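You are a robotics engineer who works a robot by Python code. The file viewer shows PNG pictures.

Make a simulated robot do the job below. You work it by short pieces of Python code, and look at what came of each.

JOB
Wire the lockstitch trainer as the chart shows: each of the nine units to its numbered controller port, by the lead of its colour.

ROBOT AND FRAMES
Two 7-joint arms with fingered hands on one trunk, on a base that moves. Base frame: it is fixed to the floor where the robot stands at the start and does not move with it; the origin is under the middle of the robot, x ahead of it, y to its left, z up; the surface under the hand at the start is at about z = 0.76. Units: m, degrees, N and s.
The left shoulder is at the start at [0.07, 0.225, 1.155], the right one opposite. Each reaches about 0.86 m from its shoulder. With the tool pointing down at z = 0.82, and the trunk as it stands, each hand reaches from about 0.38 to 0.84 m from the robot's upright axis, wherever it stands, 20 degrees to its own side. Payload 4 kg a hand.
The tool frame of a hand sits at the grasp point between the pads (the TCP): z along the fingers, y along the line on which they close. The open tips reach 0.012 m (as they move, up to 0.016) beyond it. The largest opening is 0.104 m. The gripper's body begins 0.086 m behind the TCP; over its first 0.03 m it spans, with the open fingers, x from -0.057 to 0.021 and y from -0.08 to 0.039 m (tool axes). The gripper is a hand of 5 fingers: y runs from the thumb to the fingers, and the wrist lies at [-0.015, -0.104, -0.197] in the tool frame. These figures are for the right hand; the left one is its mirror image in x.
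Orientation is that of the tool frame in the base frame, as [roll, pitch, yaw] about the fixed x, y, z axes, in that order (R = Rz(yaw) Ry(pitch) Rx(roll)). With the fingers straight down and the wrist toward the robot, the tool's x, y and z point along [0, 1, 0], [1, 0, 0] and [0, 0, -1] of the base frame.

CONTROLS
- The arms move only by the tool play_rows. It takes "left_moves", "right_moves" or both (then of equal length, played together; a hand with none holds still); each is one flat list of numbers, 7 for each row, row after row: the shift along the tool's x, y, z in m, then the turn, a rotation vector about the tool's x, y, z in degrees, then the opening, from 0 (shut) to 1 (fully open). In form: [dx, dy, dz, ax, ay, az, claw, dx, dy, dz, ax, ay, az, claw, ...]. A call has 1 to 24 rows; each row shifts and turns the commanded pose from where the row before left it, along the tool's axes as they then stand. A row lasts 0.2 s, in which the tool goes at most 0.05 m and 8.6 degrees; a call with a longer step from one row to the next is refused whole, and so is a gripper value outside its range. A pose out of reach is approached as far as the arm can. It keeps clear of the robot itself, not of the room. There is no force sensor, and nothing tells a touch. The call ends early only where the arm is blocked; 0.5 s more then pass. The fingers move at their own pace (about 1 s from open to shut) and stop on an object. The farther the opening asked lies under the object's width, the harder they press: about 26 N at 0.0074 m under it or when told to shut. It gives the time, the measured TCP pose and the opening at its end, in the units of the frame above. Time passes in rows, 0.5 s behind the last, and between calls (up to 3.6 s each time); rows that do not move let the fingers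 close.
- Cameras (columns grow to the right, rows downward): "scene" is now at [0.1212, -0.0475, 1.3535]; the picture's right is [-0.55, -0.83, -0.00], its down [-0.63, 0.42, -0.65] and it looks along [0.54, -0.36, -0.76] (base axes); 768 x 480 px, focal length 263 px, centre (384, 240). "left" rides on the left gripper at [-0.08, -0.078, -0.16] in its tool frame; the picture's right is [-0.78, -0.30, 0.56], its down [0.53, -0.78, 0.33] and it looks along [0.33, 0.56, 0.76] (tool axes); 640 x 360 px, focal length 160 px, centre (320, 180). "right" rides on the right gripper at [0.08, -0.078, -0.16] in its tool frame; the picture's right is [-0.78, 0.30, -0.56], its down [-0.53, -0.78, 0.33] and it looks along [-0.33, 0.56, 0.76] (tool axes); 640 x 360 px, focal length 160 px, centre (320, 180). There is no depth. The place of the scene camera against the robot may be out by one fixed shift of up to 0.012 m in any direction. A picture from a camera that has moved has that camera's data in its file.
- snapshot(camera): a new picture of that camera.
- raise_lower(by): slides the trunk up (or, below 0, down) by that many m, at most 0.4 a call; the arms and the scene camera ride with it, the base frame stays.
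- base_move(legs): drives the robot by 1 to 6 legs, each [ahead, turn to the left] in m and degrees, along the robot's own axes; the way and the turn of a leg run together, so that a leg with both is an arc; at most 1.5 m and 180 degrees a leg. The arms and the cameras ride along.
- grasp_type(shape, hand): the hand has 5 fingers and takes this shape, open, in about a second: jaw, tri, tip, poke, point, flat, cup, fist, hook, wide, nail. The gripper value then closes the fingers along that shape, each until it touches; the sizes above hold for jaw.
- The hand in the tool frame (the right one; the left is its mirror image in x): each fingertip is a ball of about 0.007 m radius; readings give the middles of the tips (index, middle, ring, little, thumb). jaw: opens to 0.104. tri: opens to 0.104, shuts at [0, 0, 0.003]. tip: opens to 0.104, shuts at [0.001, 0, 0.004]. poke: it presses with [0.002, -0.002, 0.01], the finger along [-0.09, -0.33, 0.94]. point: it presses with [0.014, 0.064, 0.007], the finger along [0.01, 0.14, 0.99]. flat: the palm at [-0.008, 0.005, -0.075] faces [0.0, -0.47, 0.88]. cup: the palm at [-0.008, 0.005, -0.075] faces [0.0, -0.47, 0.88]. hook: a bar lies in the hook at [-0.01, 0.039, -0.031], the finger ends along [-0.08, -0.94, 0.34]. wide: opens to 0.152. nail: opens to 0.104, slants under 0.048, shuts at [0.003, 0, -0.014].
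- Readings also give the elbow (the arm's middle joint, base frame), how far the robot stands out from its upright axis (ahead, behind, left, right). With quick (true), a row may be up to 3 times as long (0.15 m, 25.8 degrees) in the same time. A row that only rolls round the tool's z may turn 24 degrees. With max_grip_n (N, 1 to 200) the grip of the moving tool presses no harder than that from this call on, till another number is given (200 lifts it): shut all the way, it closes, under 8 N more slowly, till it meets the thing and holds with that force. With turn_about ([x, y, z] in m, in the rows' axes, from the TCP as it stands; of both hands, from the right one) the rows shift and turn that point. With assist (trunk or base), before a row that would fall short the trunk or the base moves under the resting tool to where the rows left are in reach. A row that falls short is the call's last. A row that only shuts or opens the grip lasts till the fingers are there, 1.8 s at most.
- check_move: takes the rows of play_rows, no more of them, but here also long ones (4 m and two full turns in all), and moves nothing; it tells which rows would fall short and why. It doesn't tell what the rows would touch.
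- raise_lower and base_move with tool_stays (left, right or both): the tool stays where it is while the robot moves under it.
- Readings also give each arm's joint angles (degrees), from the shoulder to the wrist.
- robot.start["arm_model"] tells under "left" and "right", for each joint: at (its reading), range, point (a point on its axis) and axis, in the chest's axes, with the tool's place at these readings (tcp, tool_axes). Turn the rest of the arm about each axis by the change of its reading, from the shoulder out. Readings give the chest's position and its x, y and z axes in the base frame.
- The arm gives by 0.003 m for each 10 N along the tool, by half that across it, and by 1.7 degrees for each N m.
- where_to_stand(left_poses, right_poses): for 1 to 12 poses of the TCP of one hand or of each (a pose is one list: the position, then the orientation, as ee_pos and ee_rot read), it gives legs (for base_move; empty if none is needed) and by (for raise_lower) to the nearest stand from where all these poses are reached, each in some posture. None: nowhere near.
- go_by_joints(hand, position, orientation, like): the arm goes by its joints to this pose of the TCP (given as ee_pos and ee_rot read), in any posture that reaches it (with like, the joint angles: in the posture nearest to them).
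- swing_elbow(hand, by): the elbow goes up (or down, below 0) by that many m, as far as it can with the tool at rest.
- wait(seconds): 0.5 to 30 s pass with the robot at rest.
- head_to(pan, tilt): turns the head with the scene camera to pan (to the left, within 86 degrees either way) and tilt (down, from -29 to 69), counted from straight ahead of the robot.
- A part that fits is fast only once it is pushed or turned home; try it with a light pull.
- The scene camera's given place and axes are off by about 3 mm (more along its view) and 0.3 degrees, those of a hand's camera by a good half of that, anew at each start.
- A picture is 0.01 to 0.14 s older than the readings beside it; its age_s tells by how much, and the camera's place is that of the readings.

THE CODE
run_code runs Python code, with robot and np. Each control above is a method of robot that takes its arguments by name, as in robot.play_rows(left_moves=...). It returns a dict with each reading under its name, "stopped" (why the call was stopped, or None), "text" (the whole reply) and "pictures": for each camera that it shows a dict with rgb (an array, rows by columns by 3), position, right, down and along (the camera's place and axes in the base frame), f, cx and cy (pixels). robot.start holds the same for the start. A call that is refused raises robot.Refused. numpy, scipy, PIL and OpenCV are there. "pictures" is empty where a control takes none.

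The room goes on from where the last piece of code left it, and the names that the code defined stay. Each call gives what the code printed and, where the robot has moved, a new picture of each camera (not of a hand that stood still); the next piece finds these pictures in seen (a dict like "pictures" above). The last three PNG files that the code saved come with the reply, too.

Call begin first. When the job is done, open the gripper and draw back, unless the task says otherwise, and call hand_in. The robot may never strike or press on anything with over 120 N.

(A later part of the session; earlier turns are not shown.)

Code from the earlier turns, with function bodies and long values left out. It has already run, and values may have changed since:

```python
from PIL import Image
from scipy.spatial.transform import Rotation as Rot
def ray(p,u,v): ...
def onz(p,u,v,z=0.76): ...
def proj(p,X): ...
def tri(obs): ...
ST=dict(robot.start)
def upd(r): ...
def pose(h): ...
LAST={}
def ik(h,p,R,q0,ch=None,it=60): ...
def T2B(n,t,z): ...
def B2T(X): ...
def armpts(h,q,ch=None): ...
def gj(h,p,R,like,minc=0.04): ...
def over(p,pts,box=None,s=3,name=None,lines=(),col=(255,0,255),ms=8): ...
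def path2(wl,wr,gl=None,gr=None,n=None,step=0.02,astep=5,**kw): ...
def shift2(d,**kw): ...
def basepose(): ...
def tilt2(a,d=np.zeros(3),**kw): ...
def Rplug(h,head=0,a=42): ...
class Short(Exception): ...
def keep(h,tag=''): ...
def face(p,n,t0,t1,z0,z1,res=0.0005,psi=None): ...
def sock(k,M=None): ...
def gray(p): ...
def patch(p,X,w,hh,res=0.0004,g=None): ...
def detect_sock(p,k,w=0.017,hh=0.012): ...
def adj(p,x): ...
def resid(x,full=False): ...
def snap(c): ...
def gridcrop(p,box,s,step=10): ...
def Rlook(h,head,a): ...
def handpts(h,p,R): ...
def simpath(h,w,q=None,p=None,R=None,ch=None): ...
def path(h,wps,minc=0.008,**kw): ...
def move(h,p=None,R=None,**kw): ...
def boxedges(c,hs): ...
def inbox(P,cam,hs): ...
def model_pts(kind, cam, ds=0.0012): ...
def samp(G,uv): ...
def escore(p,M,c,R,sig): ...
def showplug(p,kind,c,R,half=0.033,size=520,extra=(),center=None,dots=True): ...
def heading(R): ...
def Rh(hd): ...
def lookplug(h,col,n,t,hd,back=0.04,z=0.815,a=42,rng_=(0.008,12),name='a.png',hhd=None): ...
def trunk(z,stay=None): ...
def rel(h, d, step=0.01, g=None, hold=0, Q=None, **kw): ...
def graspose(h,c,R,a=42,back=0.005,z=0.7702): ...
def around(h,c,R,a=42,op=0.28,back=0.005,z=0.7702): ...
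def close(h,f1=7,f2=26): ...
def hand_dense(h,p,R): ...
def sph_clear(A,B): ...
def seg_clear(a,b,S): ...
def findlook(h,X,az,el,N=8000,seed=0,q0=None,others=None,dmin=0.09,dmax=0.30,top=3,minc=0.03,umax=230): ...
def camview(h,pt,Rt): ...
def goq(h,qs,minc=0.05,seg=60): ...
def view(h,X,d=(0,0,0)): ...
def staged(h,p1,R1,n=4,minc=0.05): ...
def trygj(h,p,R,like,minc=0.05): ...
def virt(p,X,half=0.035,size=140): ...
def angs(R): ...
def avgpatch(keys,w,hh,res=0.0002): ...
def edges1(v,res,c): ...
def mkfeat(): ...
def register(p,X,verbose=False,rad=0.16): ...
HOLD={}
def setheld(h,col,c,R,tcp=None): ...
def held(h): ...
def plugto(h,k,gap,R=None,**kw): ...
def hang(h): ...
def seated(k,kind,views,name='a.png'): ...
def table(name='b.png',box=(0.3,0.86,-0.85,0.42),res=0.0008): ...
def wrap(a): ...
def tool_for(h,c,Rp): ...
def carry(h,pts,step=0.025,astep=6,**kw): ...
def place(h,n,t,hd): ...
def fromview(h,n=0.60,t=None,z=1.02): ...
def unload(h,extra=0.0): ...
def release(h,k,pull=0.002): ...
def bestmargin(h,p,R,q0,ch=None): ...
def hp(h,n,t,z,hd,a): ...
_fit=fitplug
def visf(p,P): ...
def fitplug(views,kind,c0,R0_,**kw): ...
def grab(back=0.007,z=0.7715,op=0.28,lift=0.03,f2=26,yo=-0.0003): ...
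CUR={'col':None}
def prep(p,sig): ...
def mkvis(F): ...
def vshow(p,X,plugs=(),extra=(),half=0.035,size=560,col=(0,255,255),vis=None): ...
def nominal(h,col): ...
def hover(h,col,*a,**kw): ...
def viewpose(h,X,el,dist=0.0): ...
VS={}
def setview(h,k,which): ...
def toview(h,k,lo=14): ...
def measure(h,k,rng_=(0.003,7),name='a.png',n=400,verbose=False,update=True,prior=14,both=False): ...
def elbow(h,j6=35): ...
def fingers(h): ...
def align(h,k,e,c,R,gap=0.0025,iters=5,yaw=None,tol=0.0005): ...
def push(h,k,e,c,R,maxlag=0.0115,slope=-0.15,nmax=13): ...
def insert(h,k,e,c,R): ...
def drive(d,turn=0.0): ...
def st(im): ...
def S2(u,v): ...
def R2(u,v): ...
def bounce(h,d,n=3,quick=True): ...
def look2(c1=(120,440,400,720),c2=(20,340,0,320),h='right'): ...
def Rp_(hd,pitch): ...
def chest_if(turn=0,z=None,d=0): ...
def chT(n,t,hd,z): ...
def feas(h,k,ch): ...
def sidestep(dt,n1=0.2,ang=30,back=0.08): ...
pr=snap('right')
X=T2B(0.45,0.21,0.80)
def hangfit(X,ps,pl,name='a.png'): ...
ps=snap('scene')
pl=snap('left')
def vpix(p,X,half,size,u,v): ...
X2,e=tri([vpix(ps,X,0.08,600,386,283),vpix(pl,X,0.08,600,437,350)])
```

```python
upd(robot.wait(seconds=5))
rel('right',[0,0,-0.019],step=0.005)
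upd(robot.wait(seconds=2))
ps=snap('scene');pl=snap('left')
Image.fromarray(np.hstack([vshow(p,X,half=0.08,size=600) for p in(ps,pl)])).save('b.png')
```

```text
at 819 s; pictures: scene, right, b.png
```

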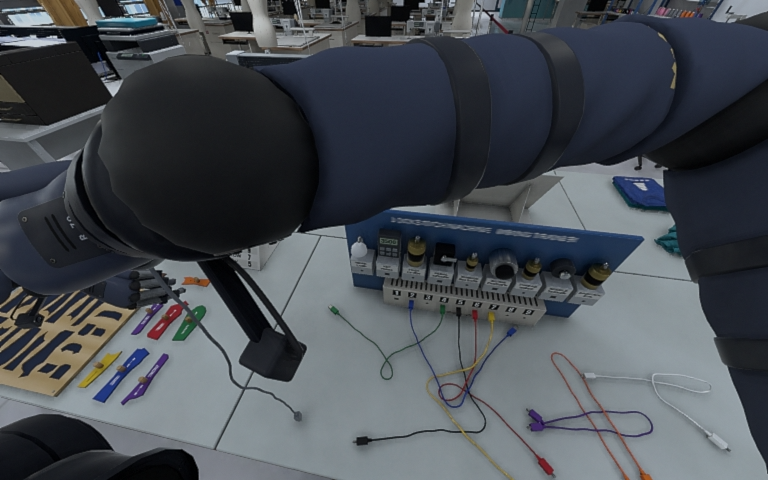

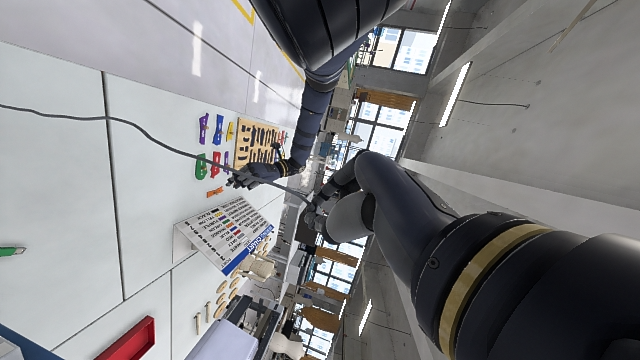

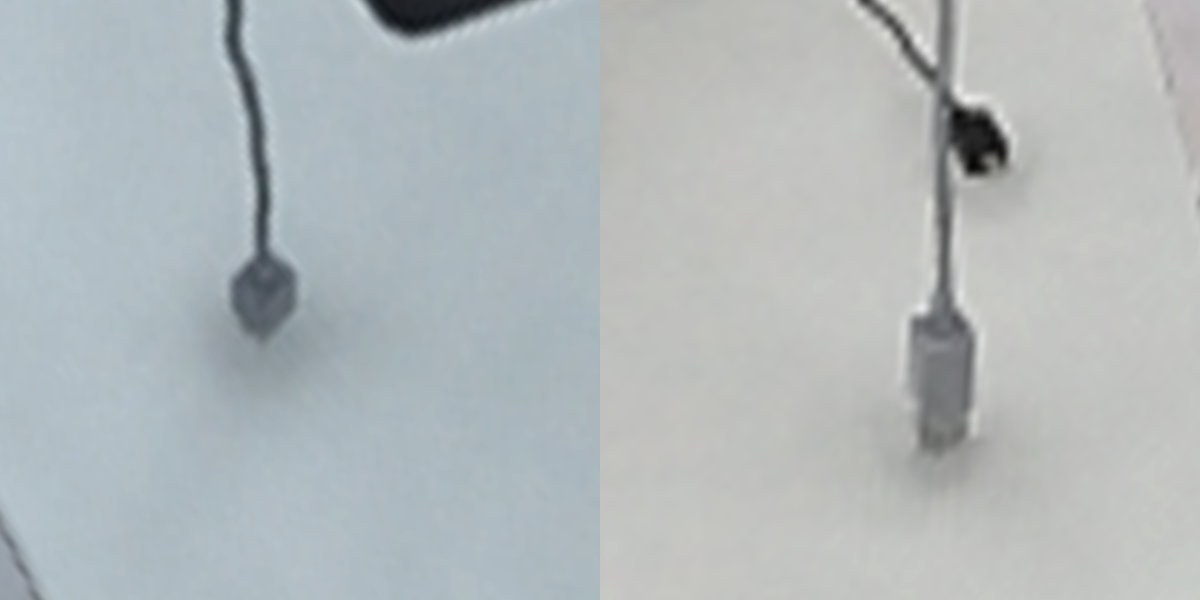

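```python
ps=snap('scene');pl=snap('left')
Image.fromarray(np.hstack([vshow(p,X,half=0.08,size=600) for p in(ps,pl)])).save('b.png')
X2,e=tri([vpix(ps,X,0.08,600,264,293),vpix(pl,X,0.08,600,341,372)]);print(B2T(X2),e,B2T(pl['position']))
hangfit(X2,ps,pl)
```

```text
[0.4419 0.2211 0.7848] [[-0.6, 1.3], [-0.3, 1.2]] [0.454  0.6456 1.0915]
0 701 [0.439 0.218 0.785] 23
45 699 [0.439 0.219 0.785] 26
90 746 [0.439 0.219 0.785] 104
135 744 [0.439 0.219 0.785] 107
at 819 s; pictures: b.png, a.png
```

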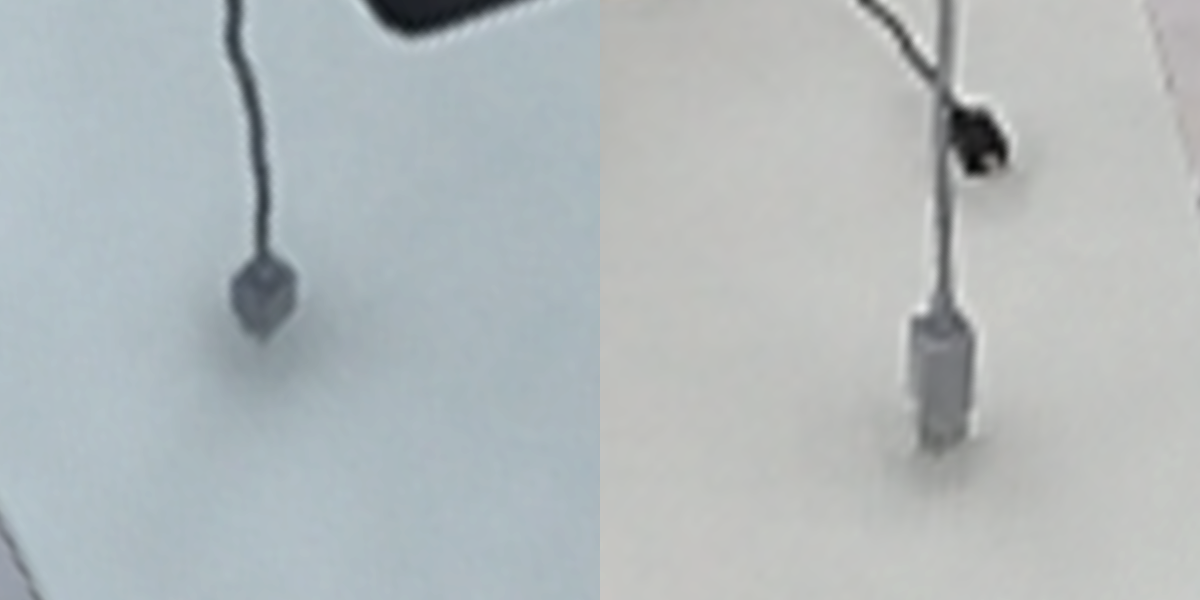

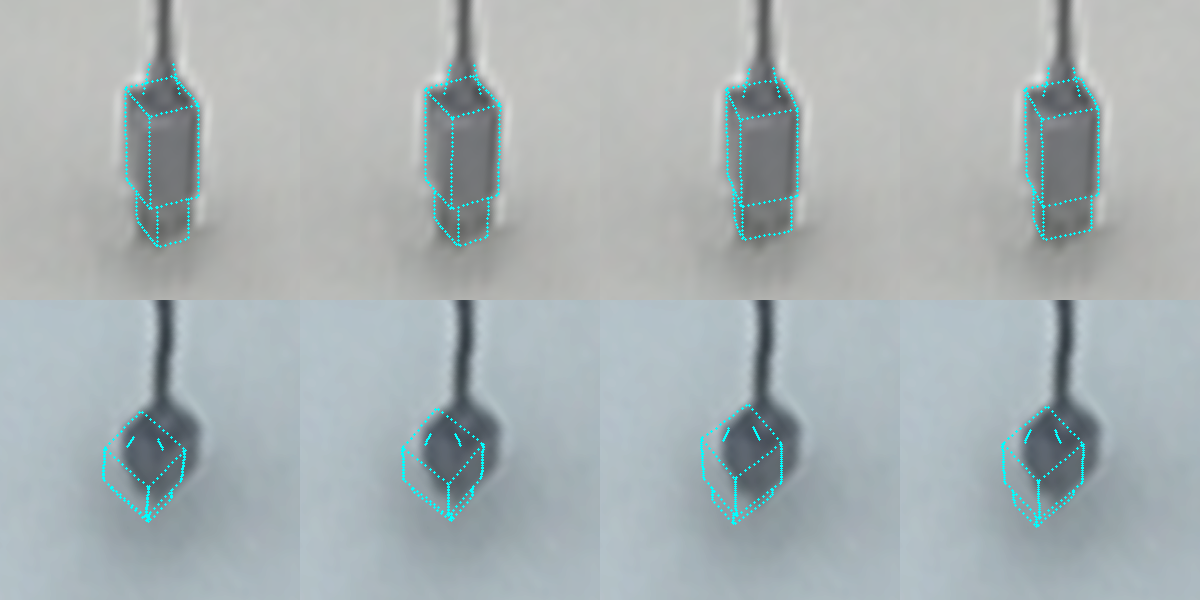

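```python
d=Rh(-70)[:,0]
rel('right',d*0.08+[0,0,-0.009],step=0.008)
rel('right',d*0.04+[0,0,-0.05],step=0.008)
c,R=held('right');print(B2T(c))
path('right',[tool_for('right',T2B(0.60,0.13,1.15),Rp_(35,5))],step=0.012,astep=3)
ps=snap('scene');pl=snap('left');pr=snap('right');X=T2B(0.45,0.19,0.77)
Image.fromarray(np.hstack([vshow(p,X,half=0.06,size=500) for p in(ps,pl,pr)])).save('a.png')
```

```text
[0.5111 0.1462 1.2889]
at 827 s; pictures: scene, right, a.png
```

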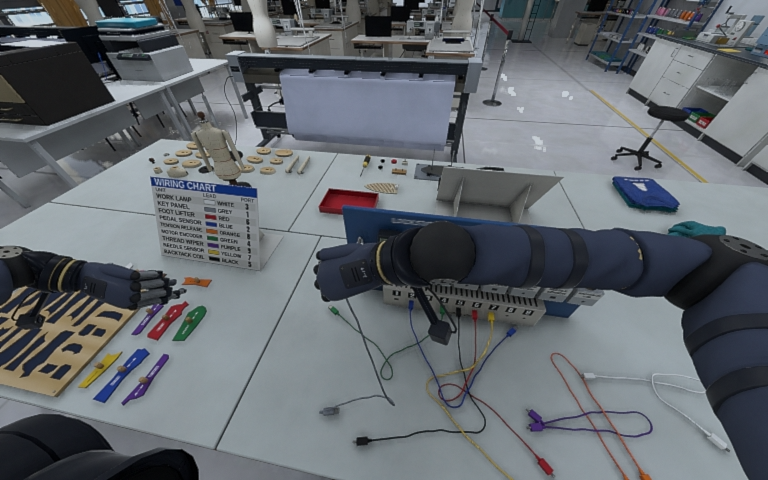

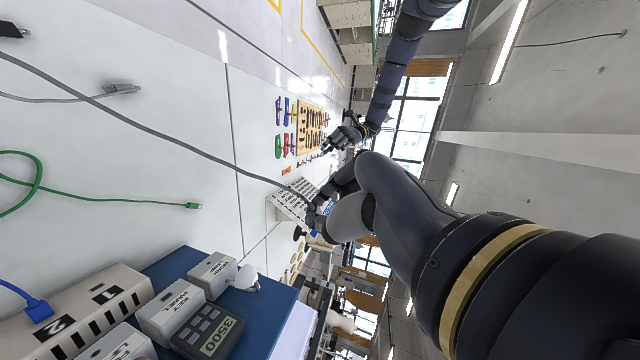

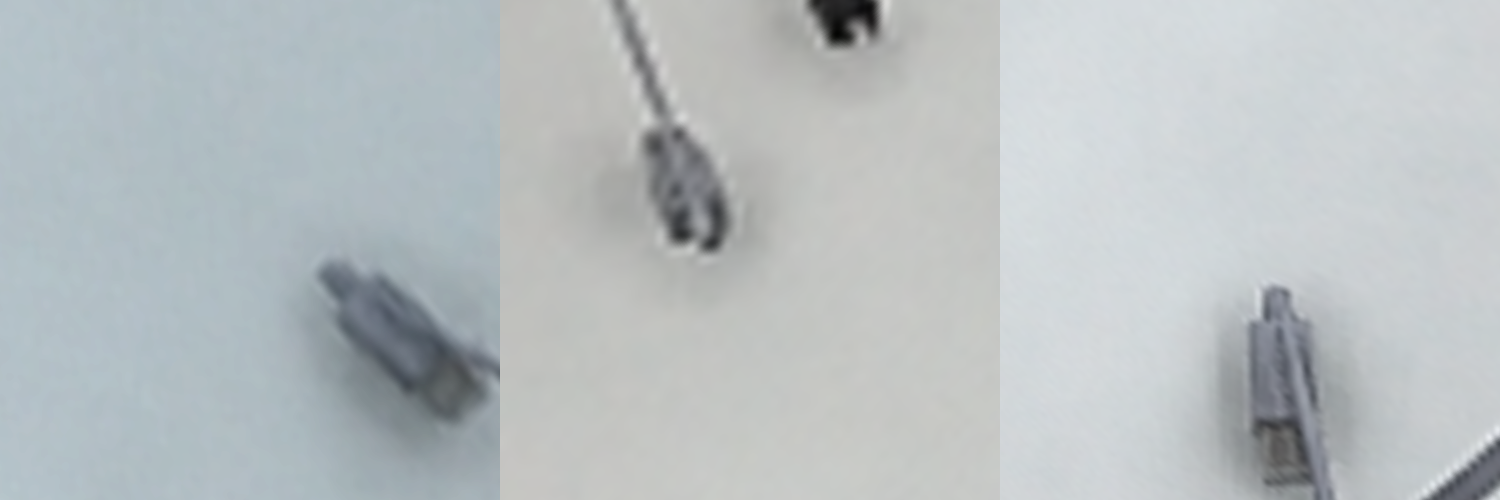

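```python
w=[tool_for('right',T2B(0.52,0.2,1.29),Rp_(42,12)),tool_for('right',T2B(0.46,0.27,1.352),Rp_(42,15))]
w2=[tool_for('right',T2B(0.52,0.245,1.338),Rp_(42,15)),tool_for('right',T2B(0.62,0.20,1.315),Rp_(40,15)),tool_for('right',T2B(0.70,0.165,1.275),Rp_(38,12)),tool_for('right',T2B(0.71,0.16,1.2),Rp_(38,8))]
q,e,m,res=simpath('right',w+w2);print(np.round(q),e,m,min(res.values()))
path('right',w,step=0.012,astep=3);upd(robot.wait(seconds=3.0))
path('right',w2,step=0.008,astep=3)
ps=snap('scene');pl=snap('left');pr=snap('right');X=T2B(0.47,0.21,0.77)
Image.fromarray(np.hstack([vshow(p,X,half=0.08,size=500) for p in(ps,pl,pr)])).save('a.png')
```

```text
[ 84.  15. -79.  97. -93.  41. 115.] 8.998834173446692e-05 5.343312270398627 0.1532521972794862
at 848 s; pictures: scene, right, a.png
```

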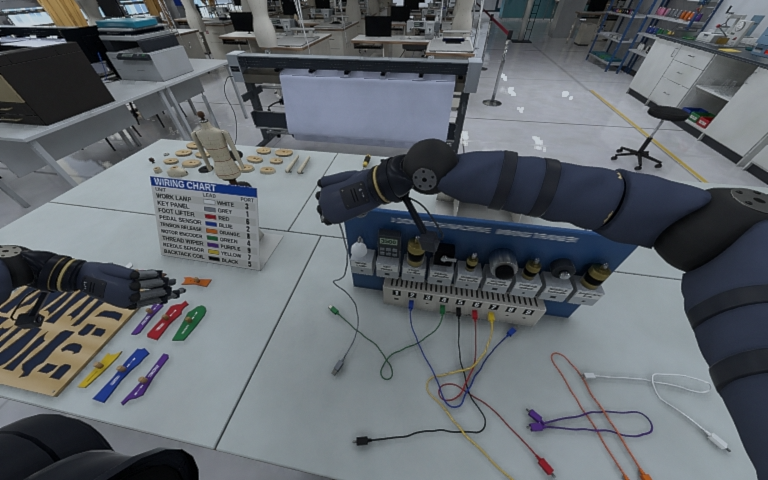

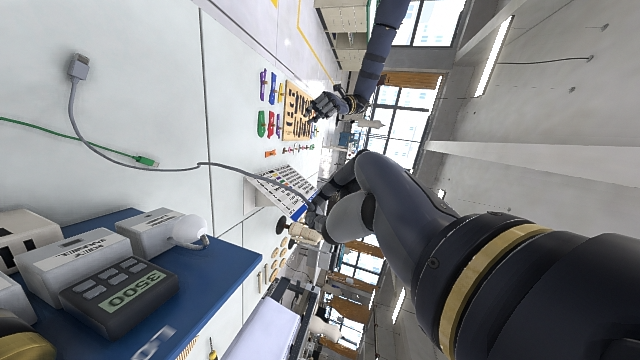

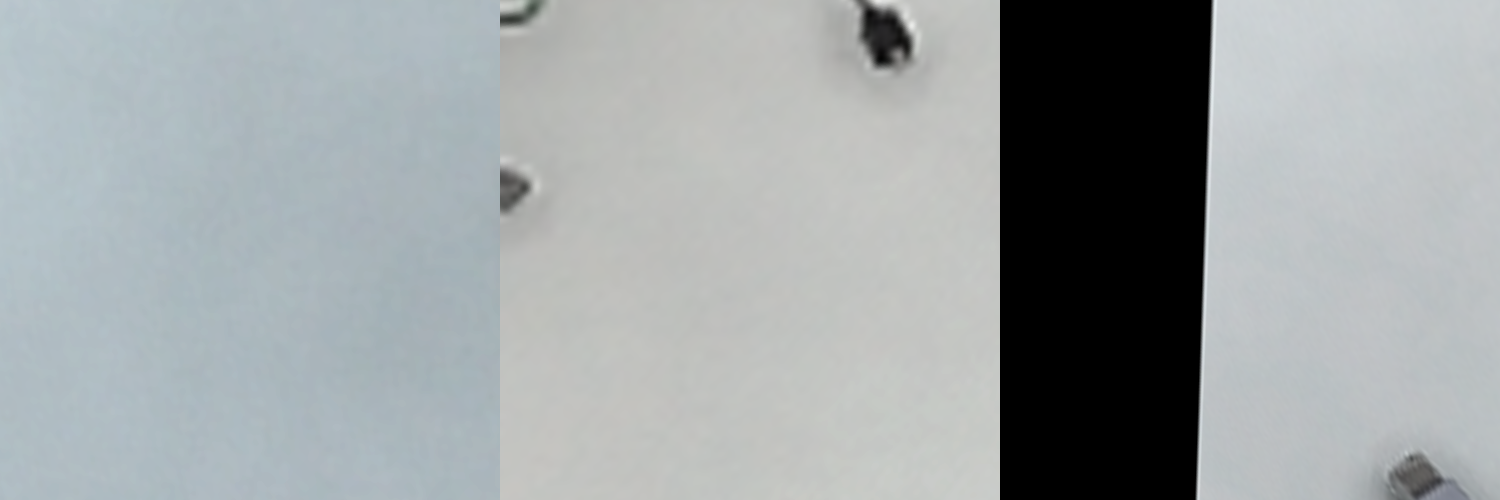

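```python
X=onz(ps,338,367,0.767);print(B2T(X))
def rollfit(views,X,hd,name='b.png',rng_=(0.006,15)):
    out=[];ims=[]
    for roll in(0,90):
        R0=Rh(hd)@Rot.from_euler('x',roll,degrees=True).as_matrix();c0=np.r_[X[:2],0.7664 if roll==0 else 0.767]
        vs=[virt(p,c0,0.04,110) for p in views]
        c,R=_fit(vs,'rect',c0,R0,free=(0,1,5) if roll==0 else (0,2,4),rng_=rng_,n=300)
        sc=sum(escore(v,model_pts('rect',R.T@(v['position']-c)),c,R,0.7) for v in vs)
        print('roll',roll,round(sc),np.round(B2T(c),3),round(heading(R)));ims+=[vshow(p,c0,[('rect',c,R)],size=380) for p in views]
    Image.fromarray(np.hstack(ims)).save(name)
rollfit([pr],X,155,rng_=(0.01,15))
path('right',[tool_for('right',T2B(0.66,0.1,1.1),Rp_(30,0)),tool_for('right',T2B(0.58,0.02,0.98),Rp_(25,0))],step=0.015,astep=4)
trunk(1.2,'both')
elbow('right')
print(ST['right_joint angles'])
```

```text
[0.5742 0.1636 0.767 ]
roll 0 557 [0.572 0.166 0.766] 160
roll 90 507 [0.572 0.167 0.767] 158
[63.0, 38.0, -76.2, 137.0, -127.9, 53.1, 149.8]
at 855 s; pictures: scene, right, b.png
```

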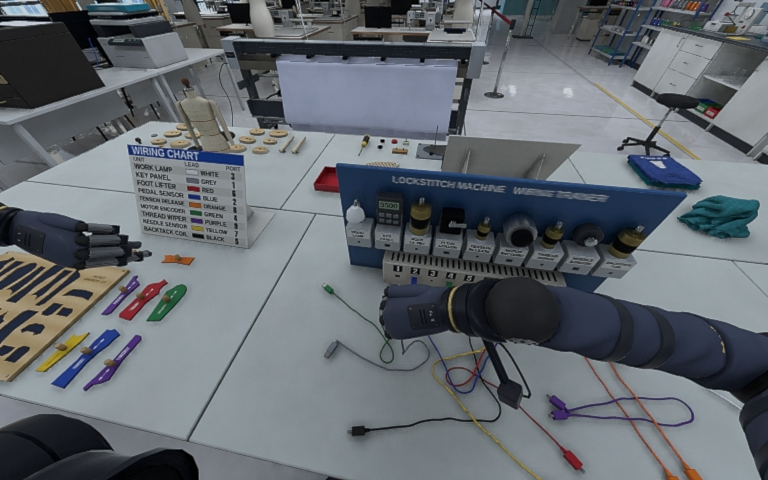

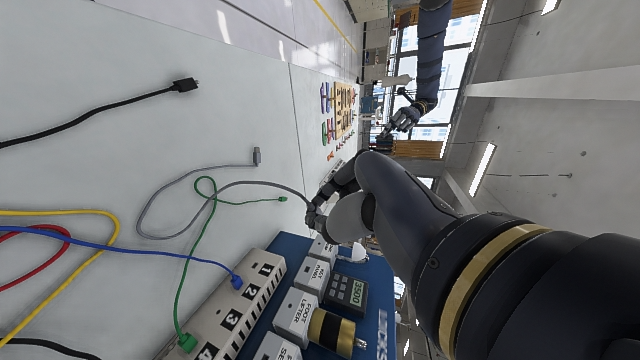

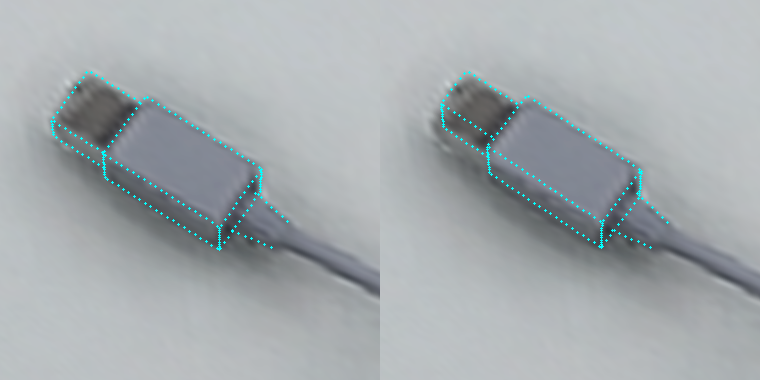

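```python
k=('p',1);h='right';CUR['col']='grey'
carry(h,[(0.62,0.03,0.87,10),(0.72,0.037,0.825,0)],step=0.015);elbow(h)
plugto(h,k,0.010,step=0.012,minc=0.002)
toview('left',k,lo=14)
e,c,R=measure(h,k,name='a.png',both=True,verbose=True)
```

```text
UNSAFE left [-64. 145.  28. 106.  56.  46. -78.] e 0.0087 m 2 {'trainer': 0.053}
Traceback (most recent call last):
  File "code94", line 15, in toview
    move(h,p+T2B(-0.04,sg*0.12,0.02),R);setview(h,k,'hi')
                                        ~~~~~~~^^^^^^^^^^
  File "code94", line 11, in setview
    move(h,p,R);VS['at']=which
    ~~~~^^^^^^^
  File "code31", line 31, in move
    def move(h,p=None,R=None,**kw): return path(h,[(p,R)],**kw)
                                           ~~~~^^^^^^^^^^^^^^^^
  File "code31", line 29, in path
    print('UNSAFE',h,np.round(q),'e %.4f m %.0f'%(e,m),{k:round(float(v),3) for k,v in res.items() if v<0.1});raise Short()
                                                                                                              ^^^^^^^^^^^^^
Short
at 864 s; pictures: scene, right, left
```

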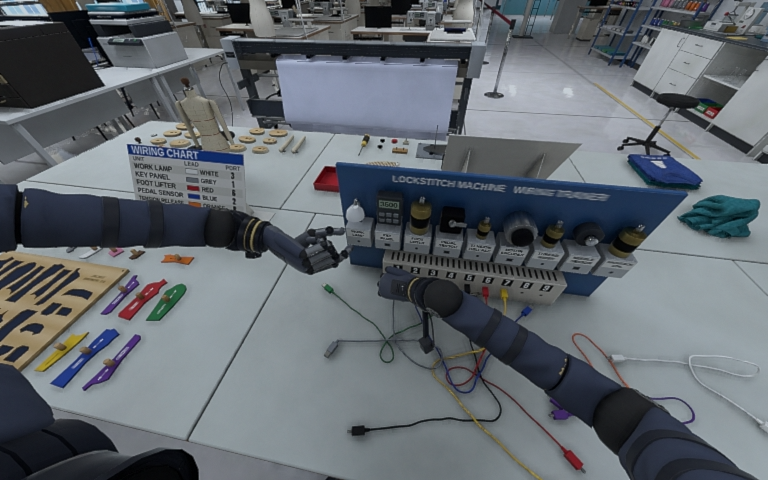

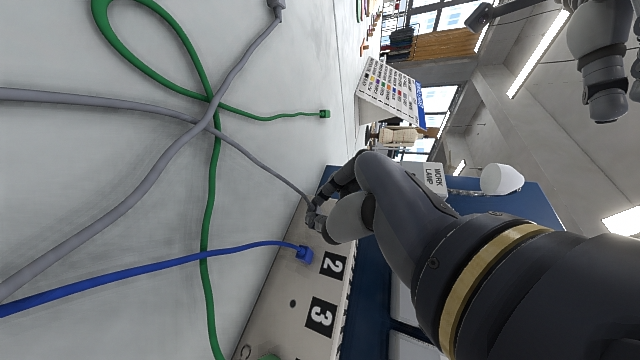

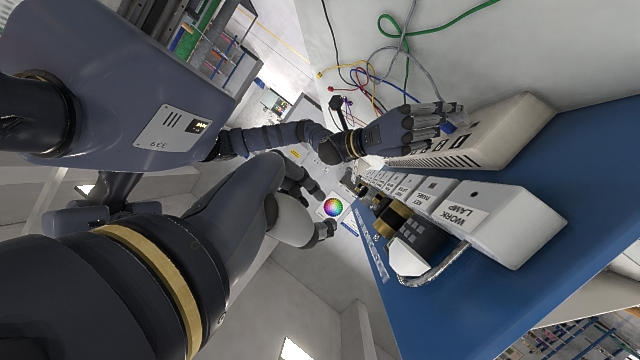

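```python
print(ST['left_joint angles'],B2T(ST['left_elbow']))
for i in range(2):
    upd(robot.swing_elbow(hand='left',by=-0.1));print(ST['left_joint angles'],B2T(ST['left_elbow']))
    if ST['left_joint angles'][1]<85: break
setview('left',k,'hi')
e,c,R=measure(h,k,name='a.png',both=True,verbose=True);print(ST['left_joint angles'])
```

```text
[-60.0, 116.5, 30.6, 110.1, 18.4, 48.8, -53.3] [0.4106 0.4926 1.2639]
[-65.6, 113.1, 38.8, 110.1, 11.9, 47.7, -47.7] [0.4061 0.5031 1.242 ]
[-65.6, 113.1, 38.7, 110.1, 11.9, 47.7, -47.7] [0.4061 0.5031 1.242 ]
UNSAFE left [-64. 145.  28. 106.  56.  47. -78.] e 0.0091 m 2 {'trainer': 0.053}
Traceback (most recent call last):
  File "code129", line 6, in <module>
    setview('left',k,'hi')
    ~~~~~~~^^^^^^^^^^^^^^^
  File "code94", line 11, in setview
    move(h,p,R);VS['at']=which
    ~~~~^^^^^^^
  File "code31", line 31, in move
    def move(h,p=None,R=None,**kw): return path(h,[(p,R)],**kw)
                                           ~~~~^^^^^^^^^^^^^^^^
  File "code31", line 29, in path
    print('UNSAFE',h,np.round(q),'e %.4f m %.0f'%(e,m),{k:round(float(v),3) for k,v in res.items() if v<0.1});raise Short()
                                                                                                              ^^^^^^^^^^^^^
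Short
at 865 s; pictures: scene
```

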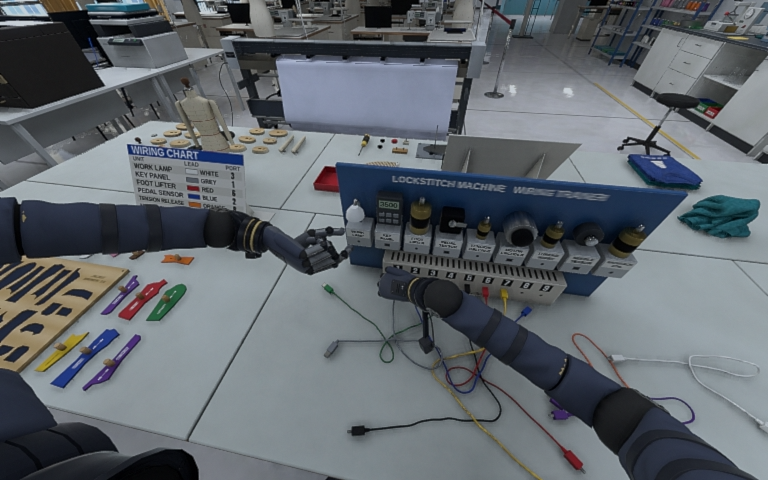

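```python
pt,Rt=T2B(0.55,0.42,1.05),Rplug('left',-25,50)
path('left',[(pose('left')[0]+T2B(-0.06,0.08,0.03),None),(pt,Rt)])
print(ST['left_joint angles'])
q,e_=ik('left',pt,Rt,np.array([35,50,-35,100,-80,50,60.]),it=100);print(np.round(q),e_)
```

```text
[-45.6, 62.2, 64.1, 105.2, -47.4, 91.2, 48.0]
[ 32. 120. -60. 106.  -4.  69.   5.] 3.329226025547862e-05
at 868 s; pictures: scene, left
```

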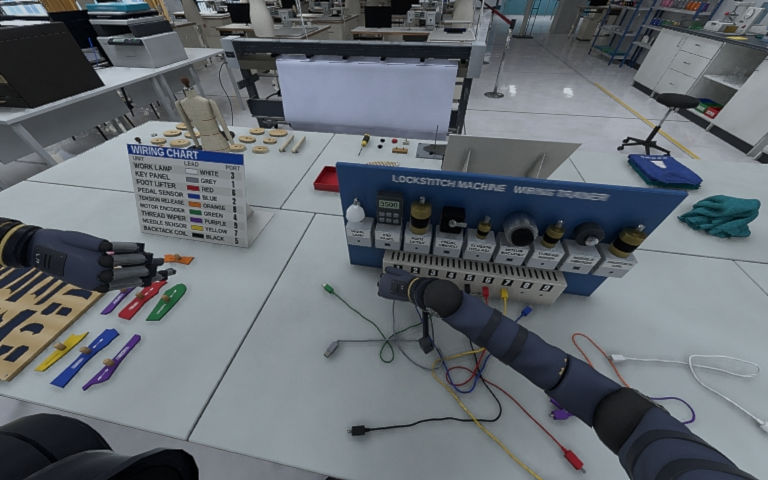

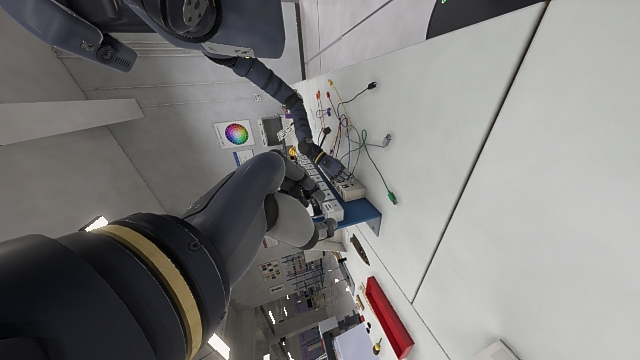

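```python
ph,Rh_=viewpose('left',sock(k)+T2B(-0.013,0,0),*VS['hi']);plo,Rlo=viewpose('left',sock(k)+T2B(-0.013,0,0),*VS['lo'])
print(B2T(ph),B2T(plo))
for via in[(0.62,0.25,1.05,-25),(0.62,0.22,1.02,0),(0.66,0.3,1.0,0),(0.58,0.2,1.05,-10)]:
    w=[hp('left',*via,50)]
    q1,e1,m1,r1=simpath('left',w)
    q2,e2,m2,r2=simpath('left',w+[(ph+T2B(-0.04,0.12,0.02),Rh_),(ph,Rh_)])
    q3,e3,m3,r3=simpath('left',w+[(ph+T2B(-0.04,0.12,0.02),Rh_),(ph,Rh_),(plo,Rlo)])
    print(via,np.round(q1),np.round(q2),round(e2,3),round(m2),np.round(q3),round(e3,3),round(m3))
for sd in([30,50,-30,100,-30,50,-20],[10,60,0,100,-10,50,-30],[60,60,-60,100,0,50,-30]):
    q,e_=ik('left',ph,Rh_,np.array(sd,float),it=100);print(np.round(q),e_,B2T(armpts('left',q)[-1][:3]))
```

```text
[0.7165 0.0163 1.0204] [0.7308 0.0855 0.9913]
(0.62, 0.25, 1.05, -25) [-44.  81.  47. 125. -50.  54.  62.] [-64. 145.  28. 106.  56.  46. -78.] 0.008 2 [-64. 145.  15.  92.  68.  94. -92.] 0.188 2
(0.62, 0.22, 1.02, 0) [ -54.   81.   46.  142. -101.   31.  119.] [-64. 145.  28. 106.  56.  46. -78.] 0.008 2 [-64. 145.  15.  92.  68.  94. -92.] 0.188 2
(0.66, 0.3, 1.0, 0) [-50.  77.  43. 127. -74.  34.  85.] [ 34.  42. -38. 106. -64.  53.  13.] 0.0 16 [ 18.  31. -22.  85. -37.  71. -20.] 0.0 16
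(0.58, 0.2, 1.05, -10) [-52.  75.  54. 142. -80.  40. 101.] [-64. 145.  28. 106.  56.  46. -78.] 0.041 2 [-64. 145.  15.  92.  68.  94. -92.] 0.188 2
[ 46.  49. -55. 106. -50.  43.   4.] 9.264400462657121e-06 [0.3904 0.3718 1.0918]
[ 46.  50. -56. 106. -50.  42.   4.] 5.630772845326728e-05 [0.391  0.3726 1.0937]
[ 66.  54. -83. 106. -26.  34. -14.] 5.700666742474233e-06 [0.4058 0.3835 1.1405]
at 868 s; pictures: none, as the robot has not moved
```

```python
pt,Rt=hp('left',0.62,0.27,1.02,-20,50)
for sd in([45,50,-55,120,-60,45,60],[60,50,-70,120,-60,45,60]):
    q,e_=ik('left',pt,Rt,np.array(sd,float),it=100);print(np.round(q),e_)
ok=trygj('left',pt,Rt,np.array([45,50,-55,120,-60,45,60.]))
print(B2T(ST['left_elbow']))
q2,e2,m2,r2=simpath('left',[(ph+T2B(-0.04,0.12,0.02),Rh_),(ph,Rh_)]);print(np.round(q2),e2,m2)
```

```text
[ 32. 103. -48. 125. -26.  37.  38.] 3.2890098808145265e-05
[ 51. 100. -64. 125. -34.  39.  45.] 2.743374571334363e-05
ok [ 32. 103. -48. 125. -26.  37.  38.] [29.5, 102.8, -45.8, 124.4, -25.6, 36.3, 36.6]
[0.2535 0.5295 1.2586]
[ 47.  50. -58. 106. -48.  42.   2.] 8.546078576411702e-05 20.197008288267895
at 872 s; pictures: scene, left
```

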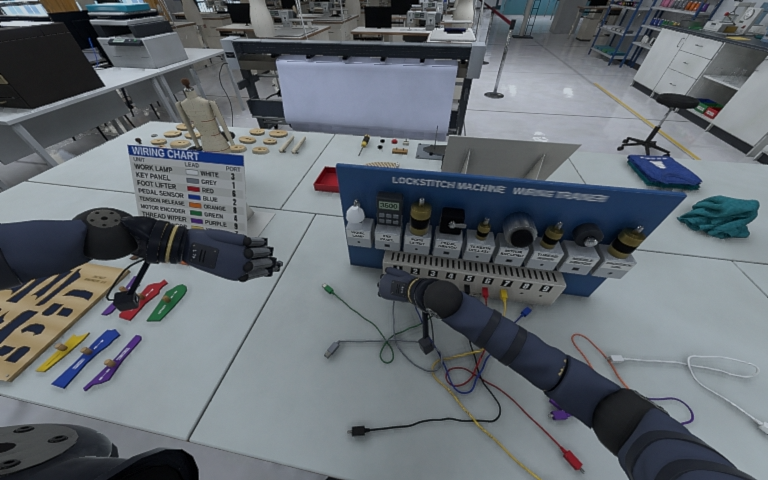

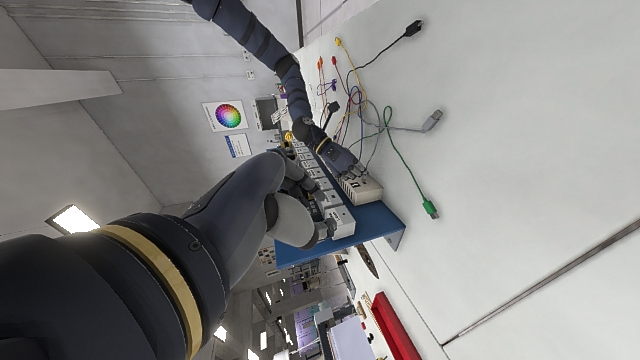

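```python
toview('left',k,lo=14);print(ST['left_joint angles'])
e,c,R=measure(h,k,name='a.png',both=True,verbose=True);print(ST['left_joint angles'])
```

```text
[48.3, 50.5, -59.4, 106.5, -47.3, 40.5, 2.3]
reg n 226 med|r| 0.14 shift mm [ 0.  -0.1  0.2] rot [-0.5 -0.3 -0.4]
reg n 242 med|r| 0.11 shift mm [-0.2  0.4  0.1] rot [-0.7 -0.6 -0.3]
reg n 122 med|r| 0.09 shift mm [-0.3  0.5 -0.6] rot [-0.4 -0.2 -0.1]
grey ('p', 1) tip [-6.9 -3.4  3.4] ypr [-1.8 -3.5 -1.8] hand [ 0.1 -0.1  0.1] tool [-5.1 -2.5  9.5] j6 43.8
[25.6, 40.6, -38.9, 84.3, -19.9, 65.8, -31.3]
at 878 s; pictures: scene, left, a.png
```

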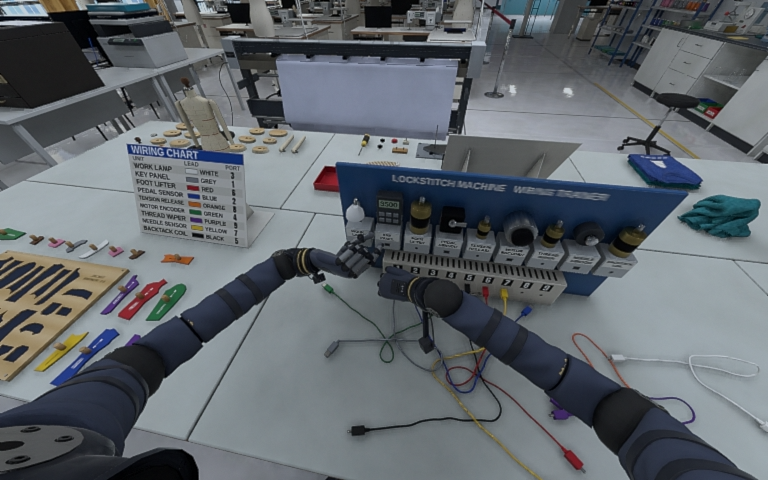

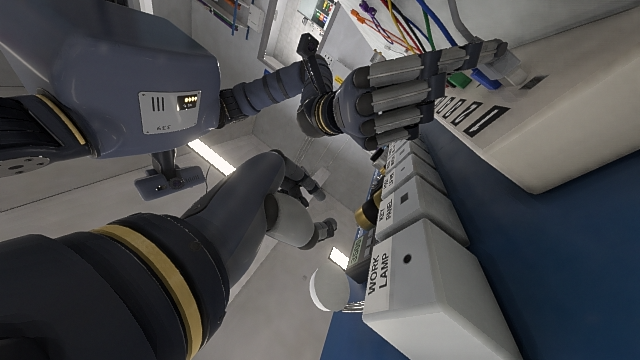

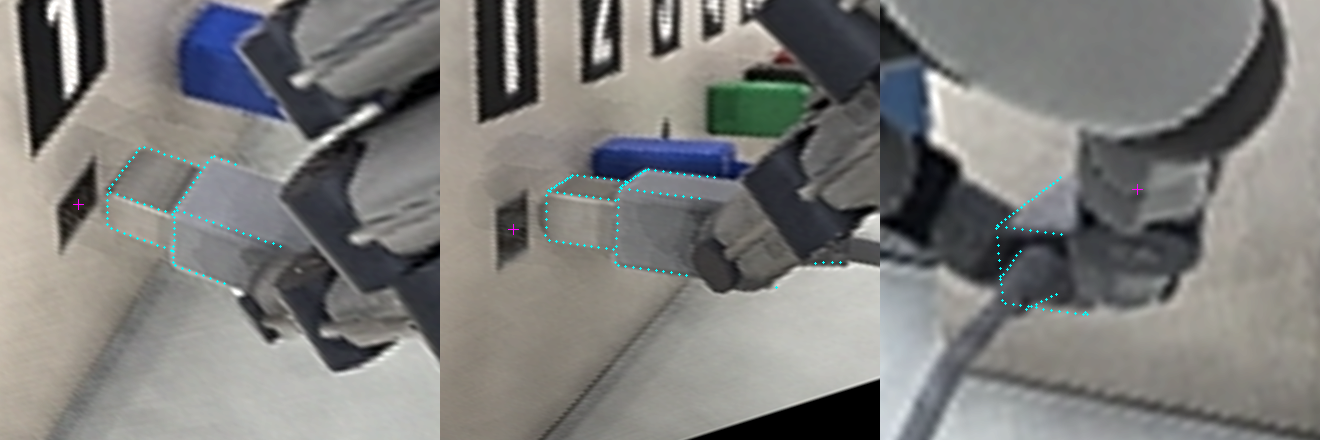

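```python
e,c,R,ok=insert(h,k,e,c,R)
```

```text
grey ('p', 1) tip [-3.5  1.2 -0.5] ypr [ 0.8 -1.1  0.1] hand [2.  2.8 1.6] tool [-4.5 -2.7 10.4] j6 42.0
grey ('p', 1) tip [-2.   1.2 -0. ] ypr [ 2.3 -1.  -0.3] hand [2.  2.8 1.6] tool [-4.5 -2.1 10.3] j6 41.9
grey ('p', 1) tip [-2.7 -0.1 -0.3] ypr [ 0.8 -0.9 -0.3] hand [2.1 2.9 1.6] tool [-5.3 -0.9  9.9] j6 41.9
  cmd 2.5 depth 0.6 rear [-0.7 -1.3] [ 1.4 -2.8 -0.5]
  cmd 4.0 depth -1.7 rear [ 1.2 -0.1] [-1.  -1.3  0.5]
no progress
NOT home
at 888 s; pictures: scene, right, a.png, b.png
```

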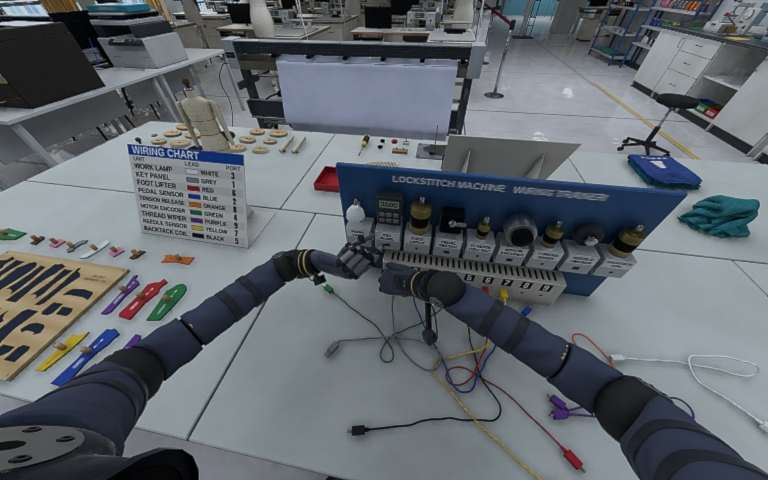

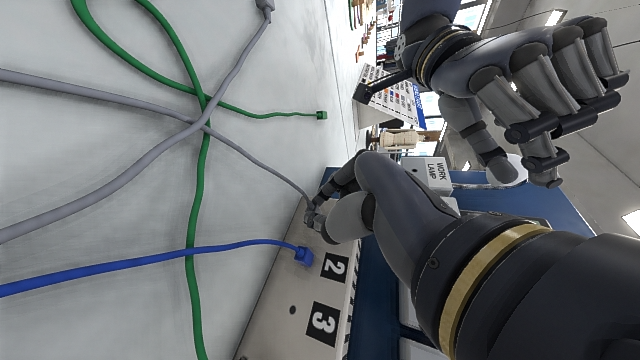

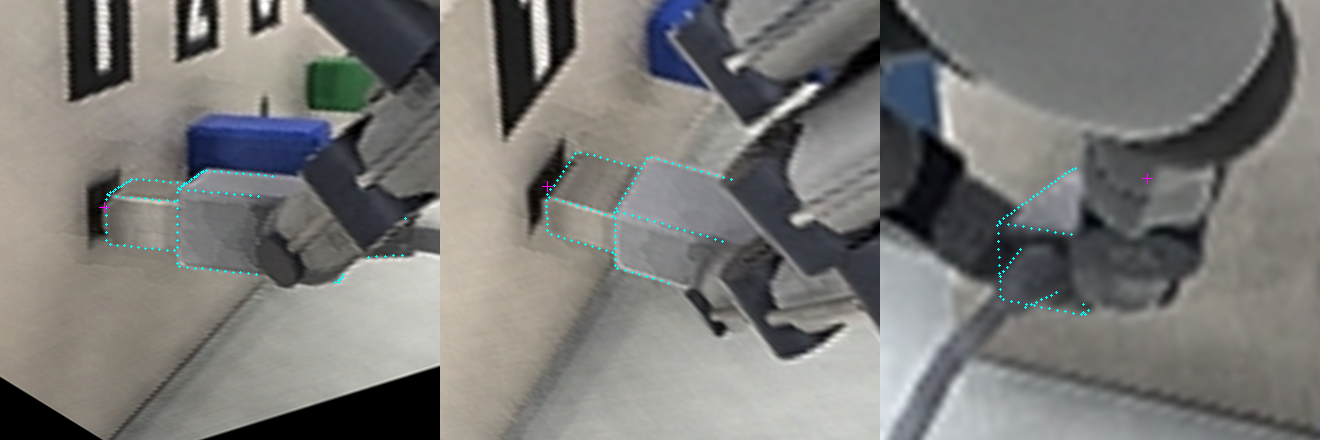

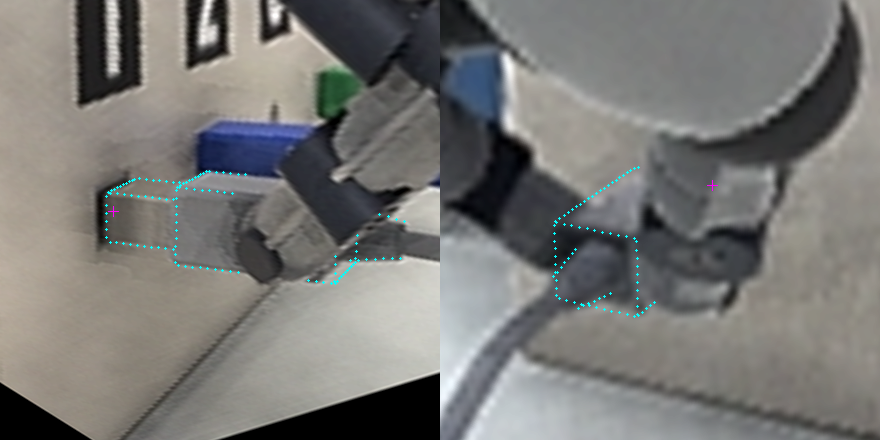

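```python
col,cH,RH=HOLD[h];c,R=held(h);setheld(h,col,c+T2B(0.003,0,0),R)
e,c,R=measure(h,k,name='a.png',both=True)
V=LAST['m'][0];Image.fromarray(np.hstack([vshow(p,sock(k)-T2B(0.01,0,0),half=0.025,size=560) for p in V[:2]])).save('b.png')
```

```text
grey ('p', 1) tip [0.2 0.6 1.1] ypr [-0.6 -2.8  0.3] hand [1.9 3.1 1.7] tool [-4.2 -1.3 10. ] j6 41.0
at 890 s; pictures: scene, left, a.png, b.png
```

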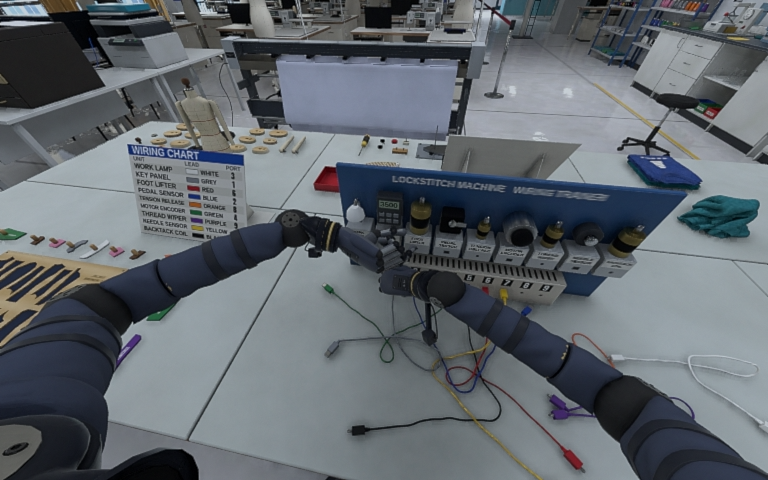

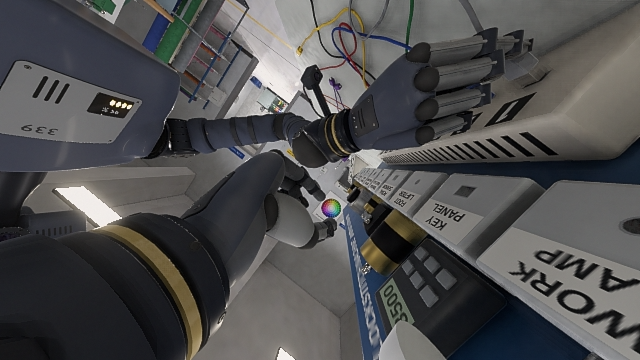

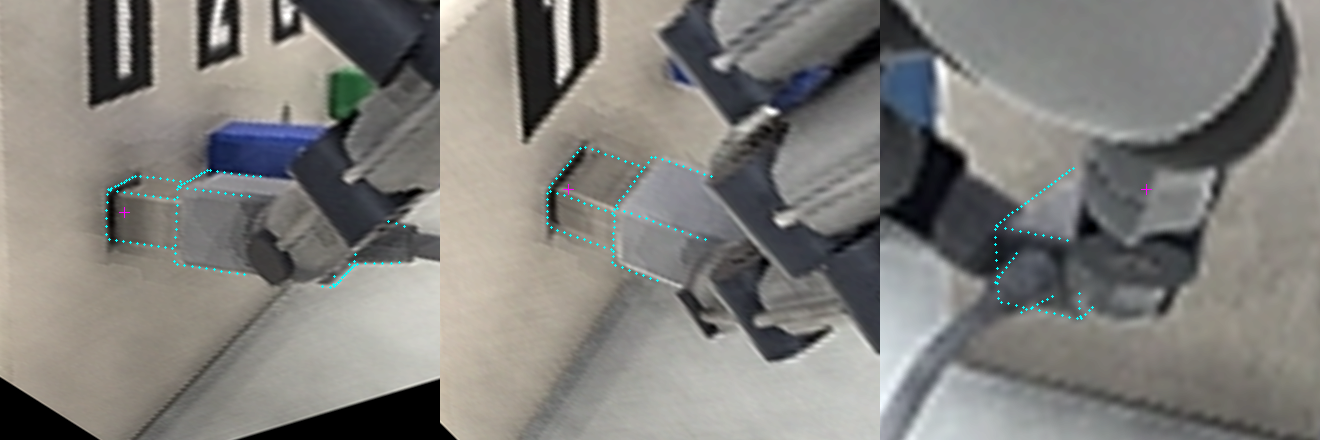

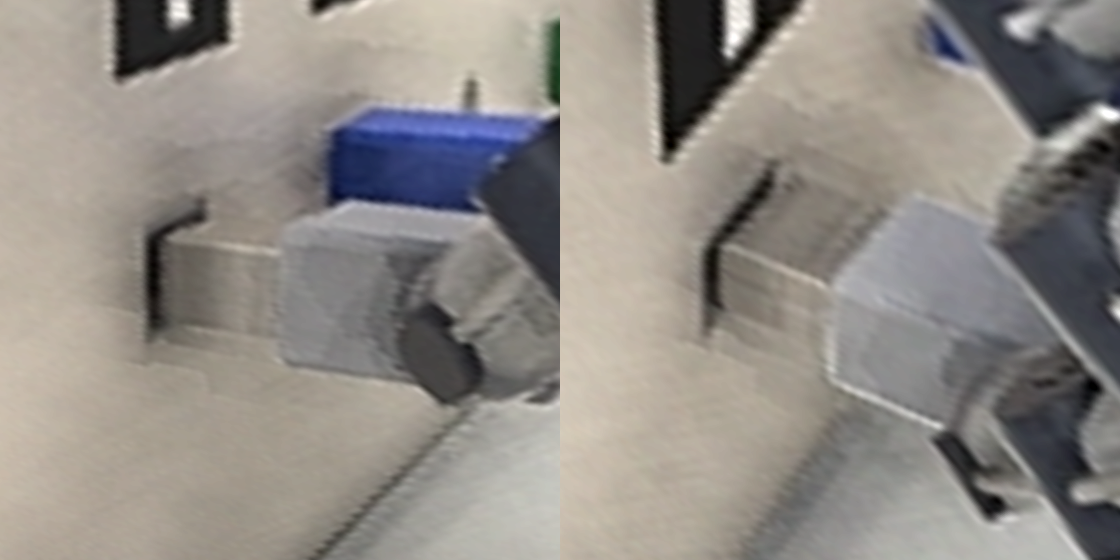

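```python
rel(h,T2B(-0.0065,0,0),step=0.003)
col,cH,RH=HOLD[h];HOLD[h]=(col,np.array([-0.005,-0.0012,0.0098]),RH)
e,c,R=measure(h,k,name='a.png',both=True)
V=LAST['m'][0];print([np.round(B2T(p['position']-sock(k)),3) for p in V])
def sockpts(k,w=0.0065,hh=0.0045): return [sock(k)+T2B(0,a*w,b*hh) for a in(-1,1) for b in(-1,1)]
def tonguepts(c,R): return [c+R@np.array([x,a*0.006,b*0.004]) for x in(0.025,0.013) for a in(-1,1) for b in(-1,1)]
Image.fromarray(np.vstack([np.hstack([vshow(p,sock(k)-T2B(0.008,0,0),extra=ex,half=0.018,size=560) for p in V[:2]]) for ex in((),sockpts(k)+tonguepts(c,R))])).save('b.png')
```

```text
grey ('p', 1) tip [-3.9 -5.  -3.6] ypr [-5.5  2.1  6.8] hand [1.7 2.7 1.5] tool [-2.6 -3.6 11.7] j6 41.4
[array([-0.091,  0.166,  0.166]), array([-0.078,  0.184,  0.047]), array([-0.198, -0.086,  0.076])]
at 894 s; pictures: scene, right, left, a.png, b.png
```

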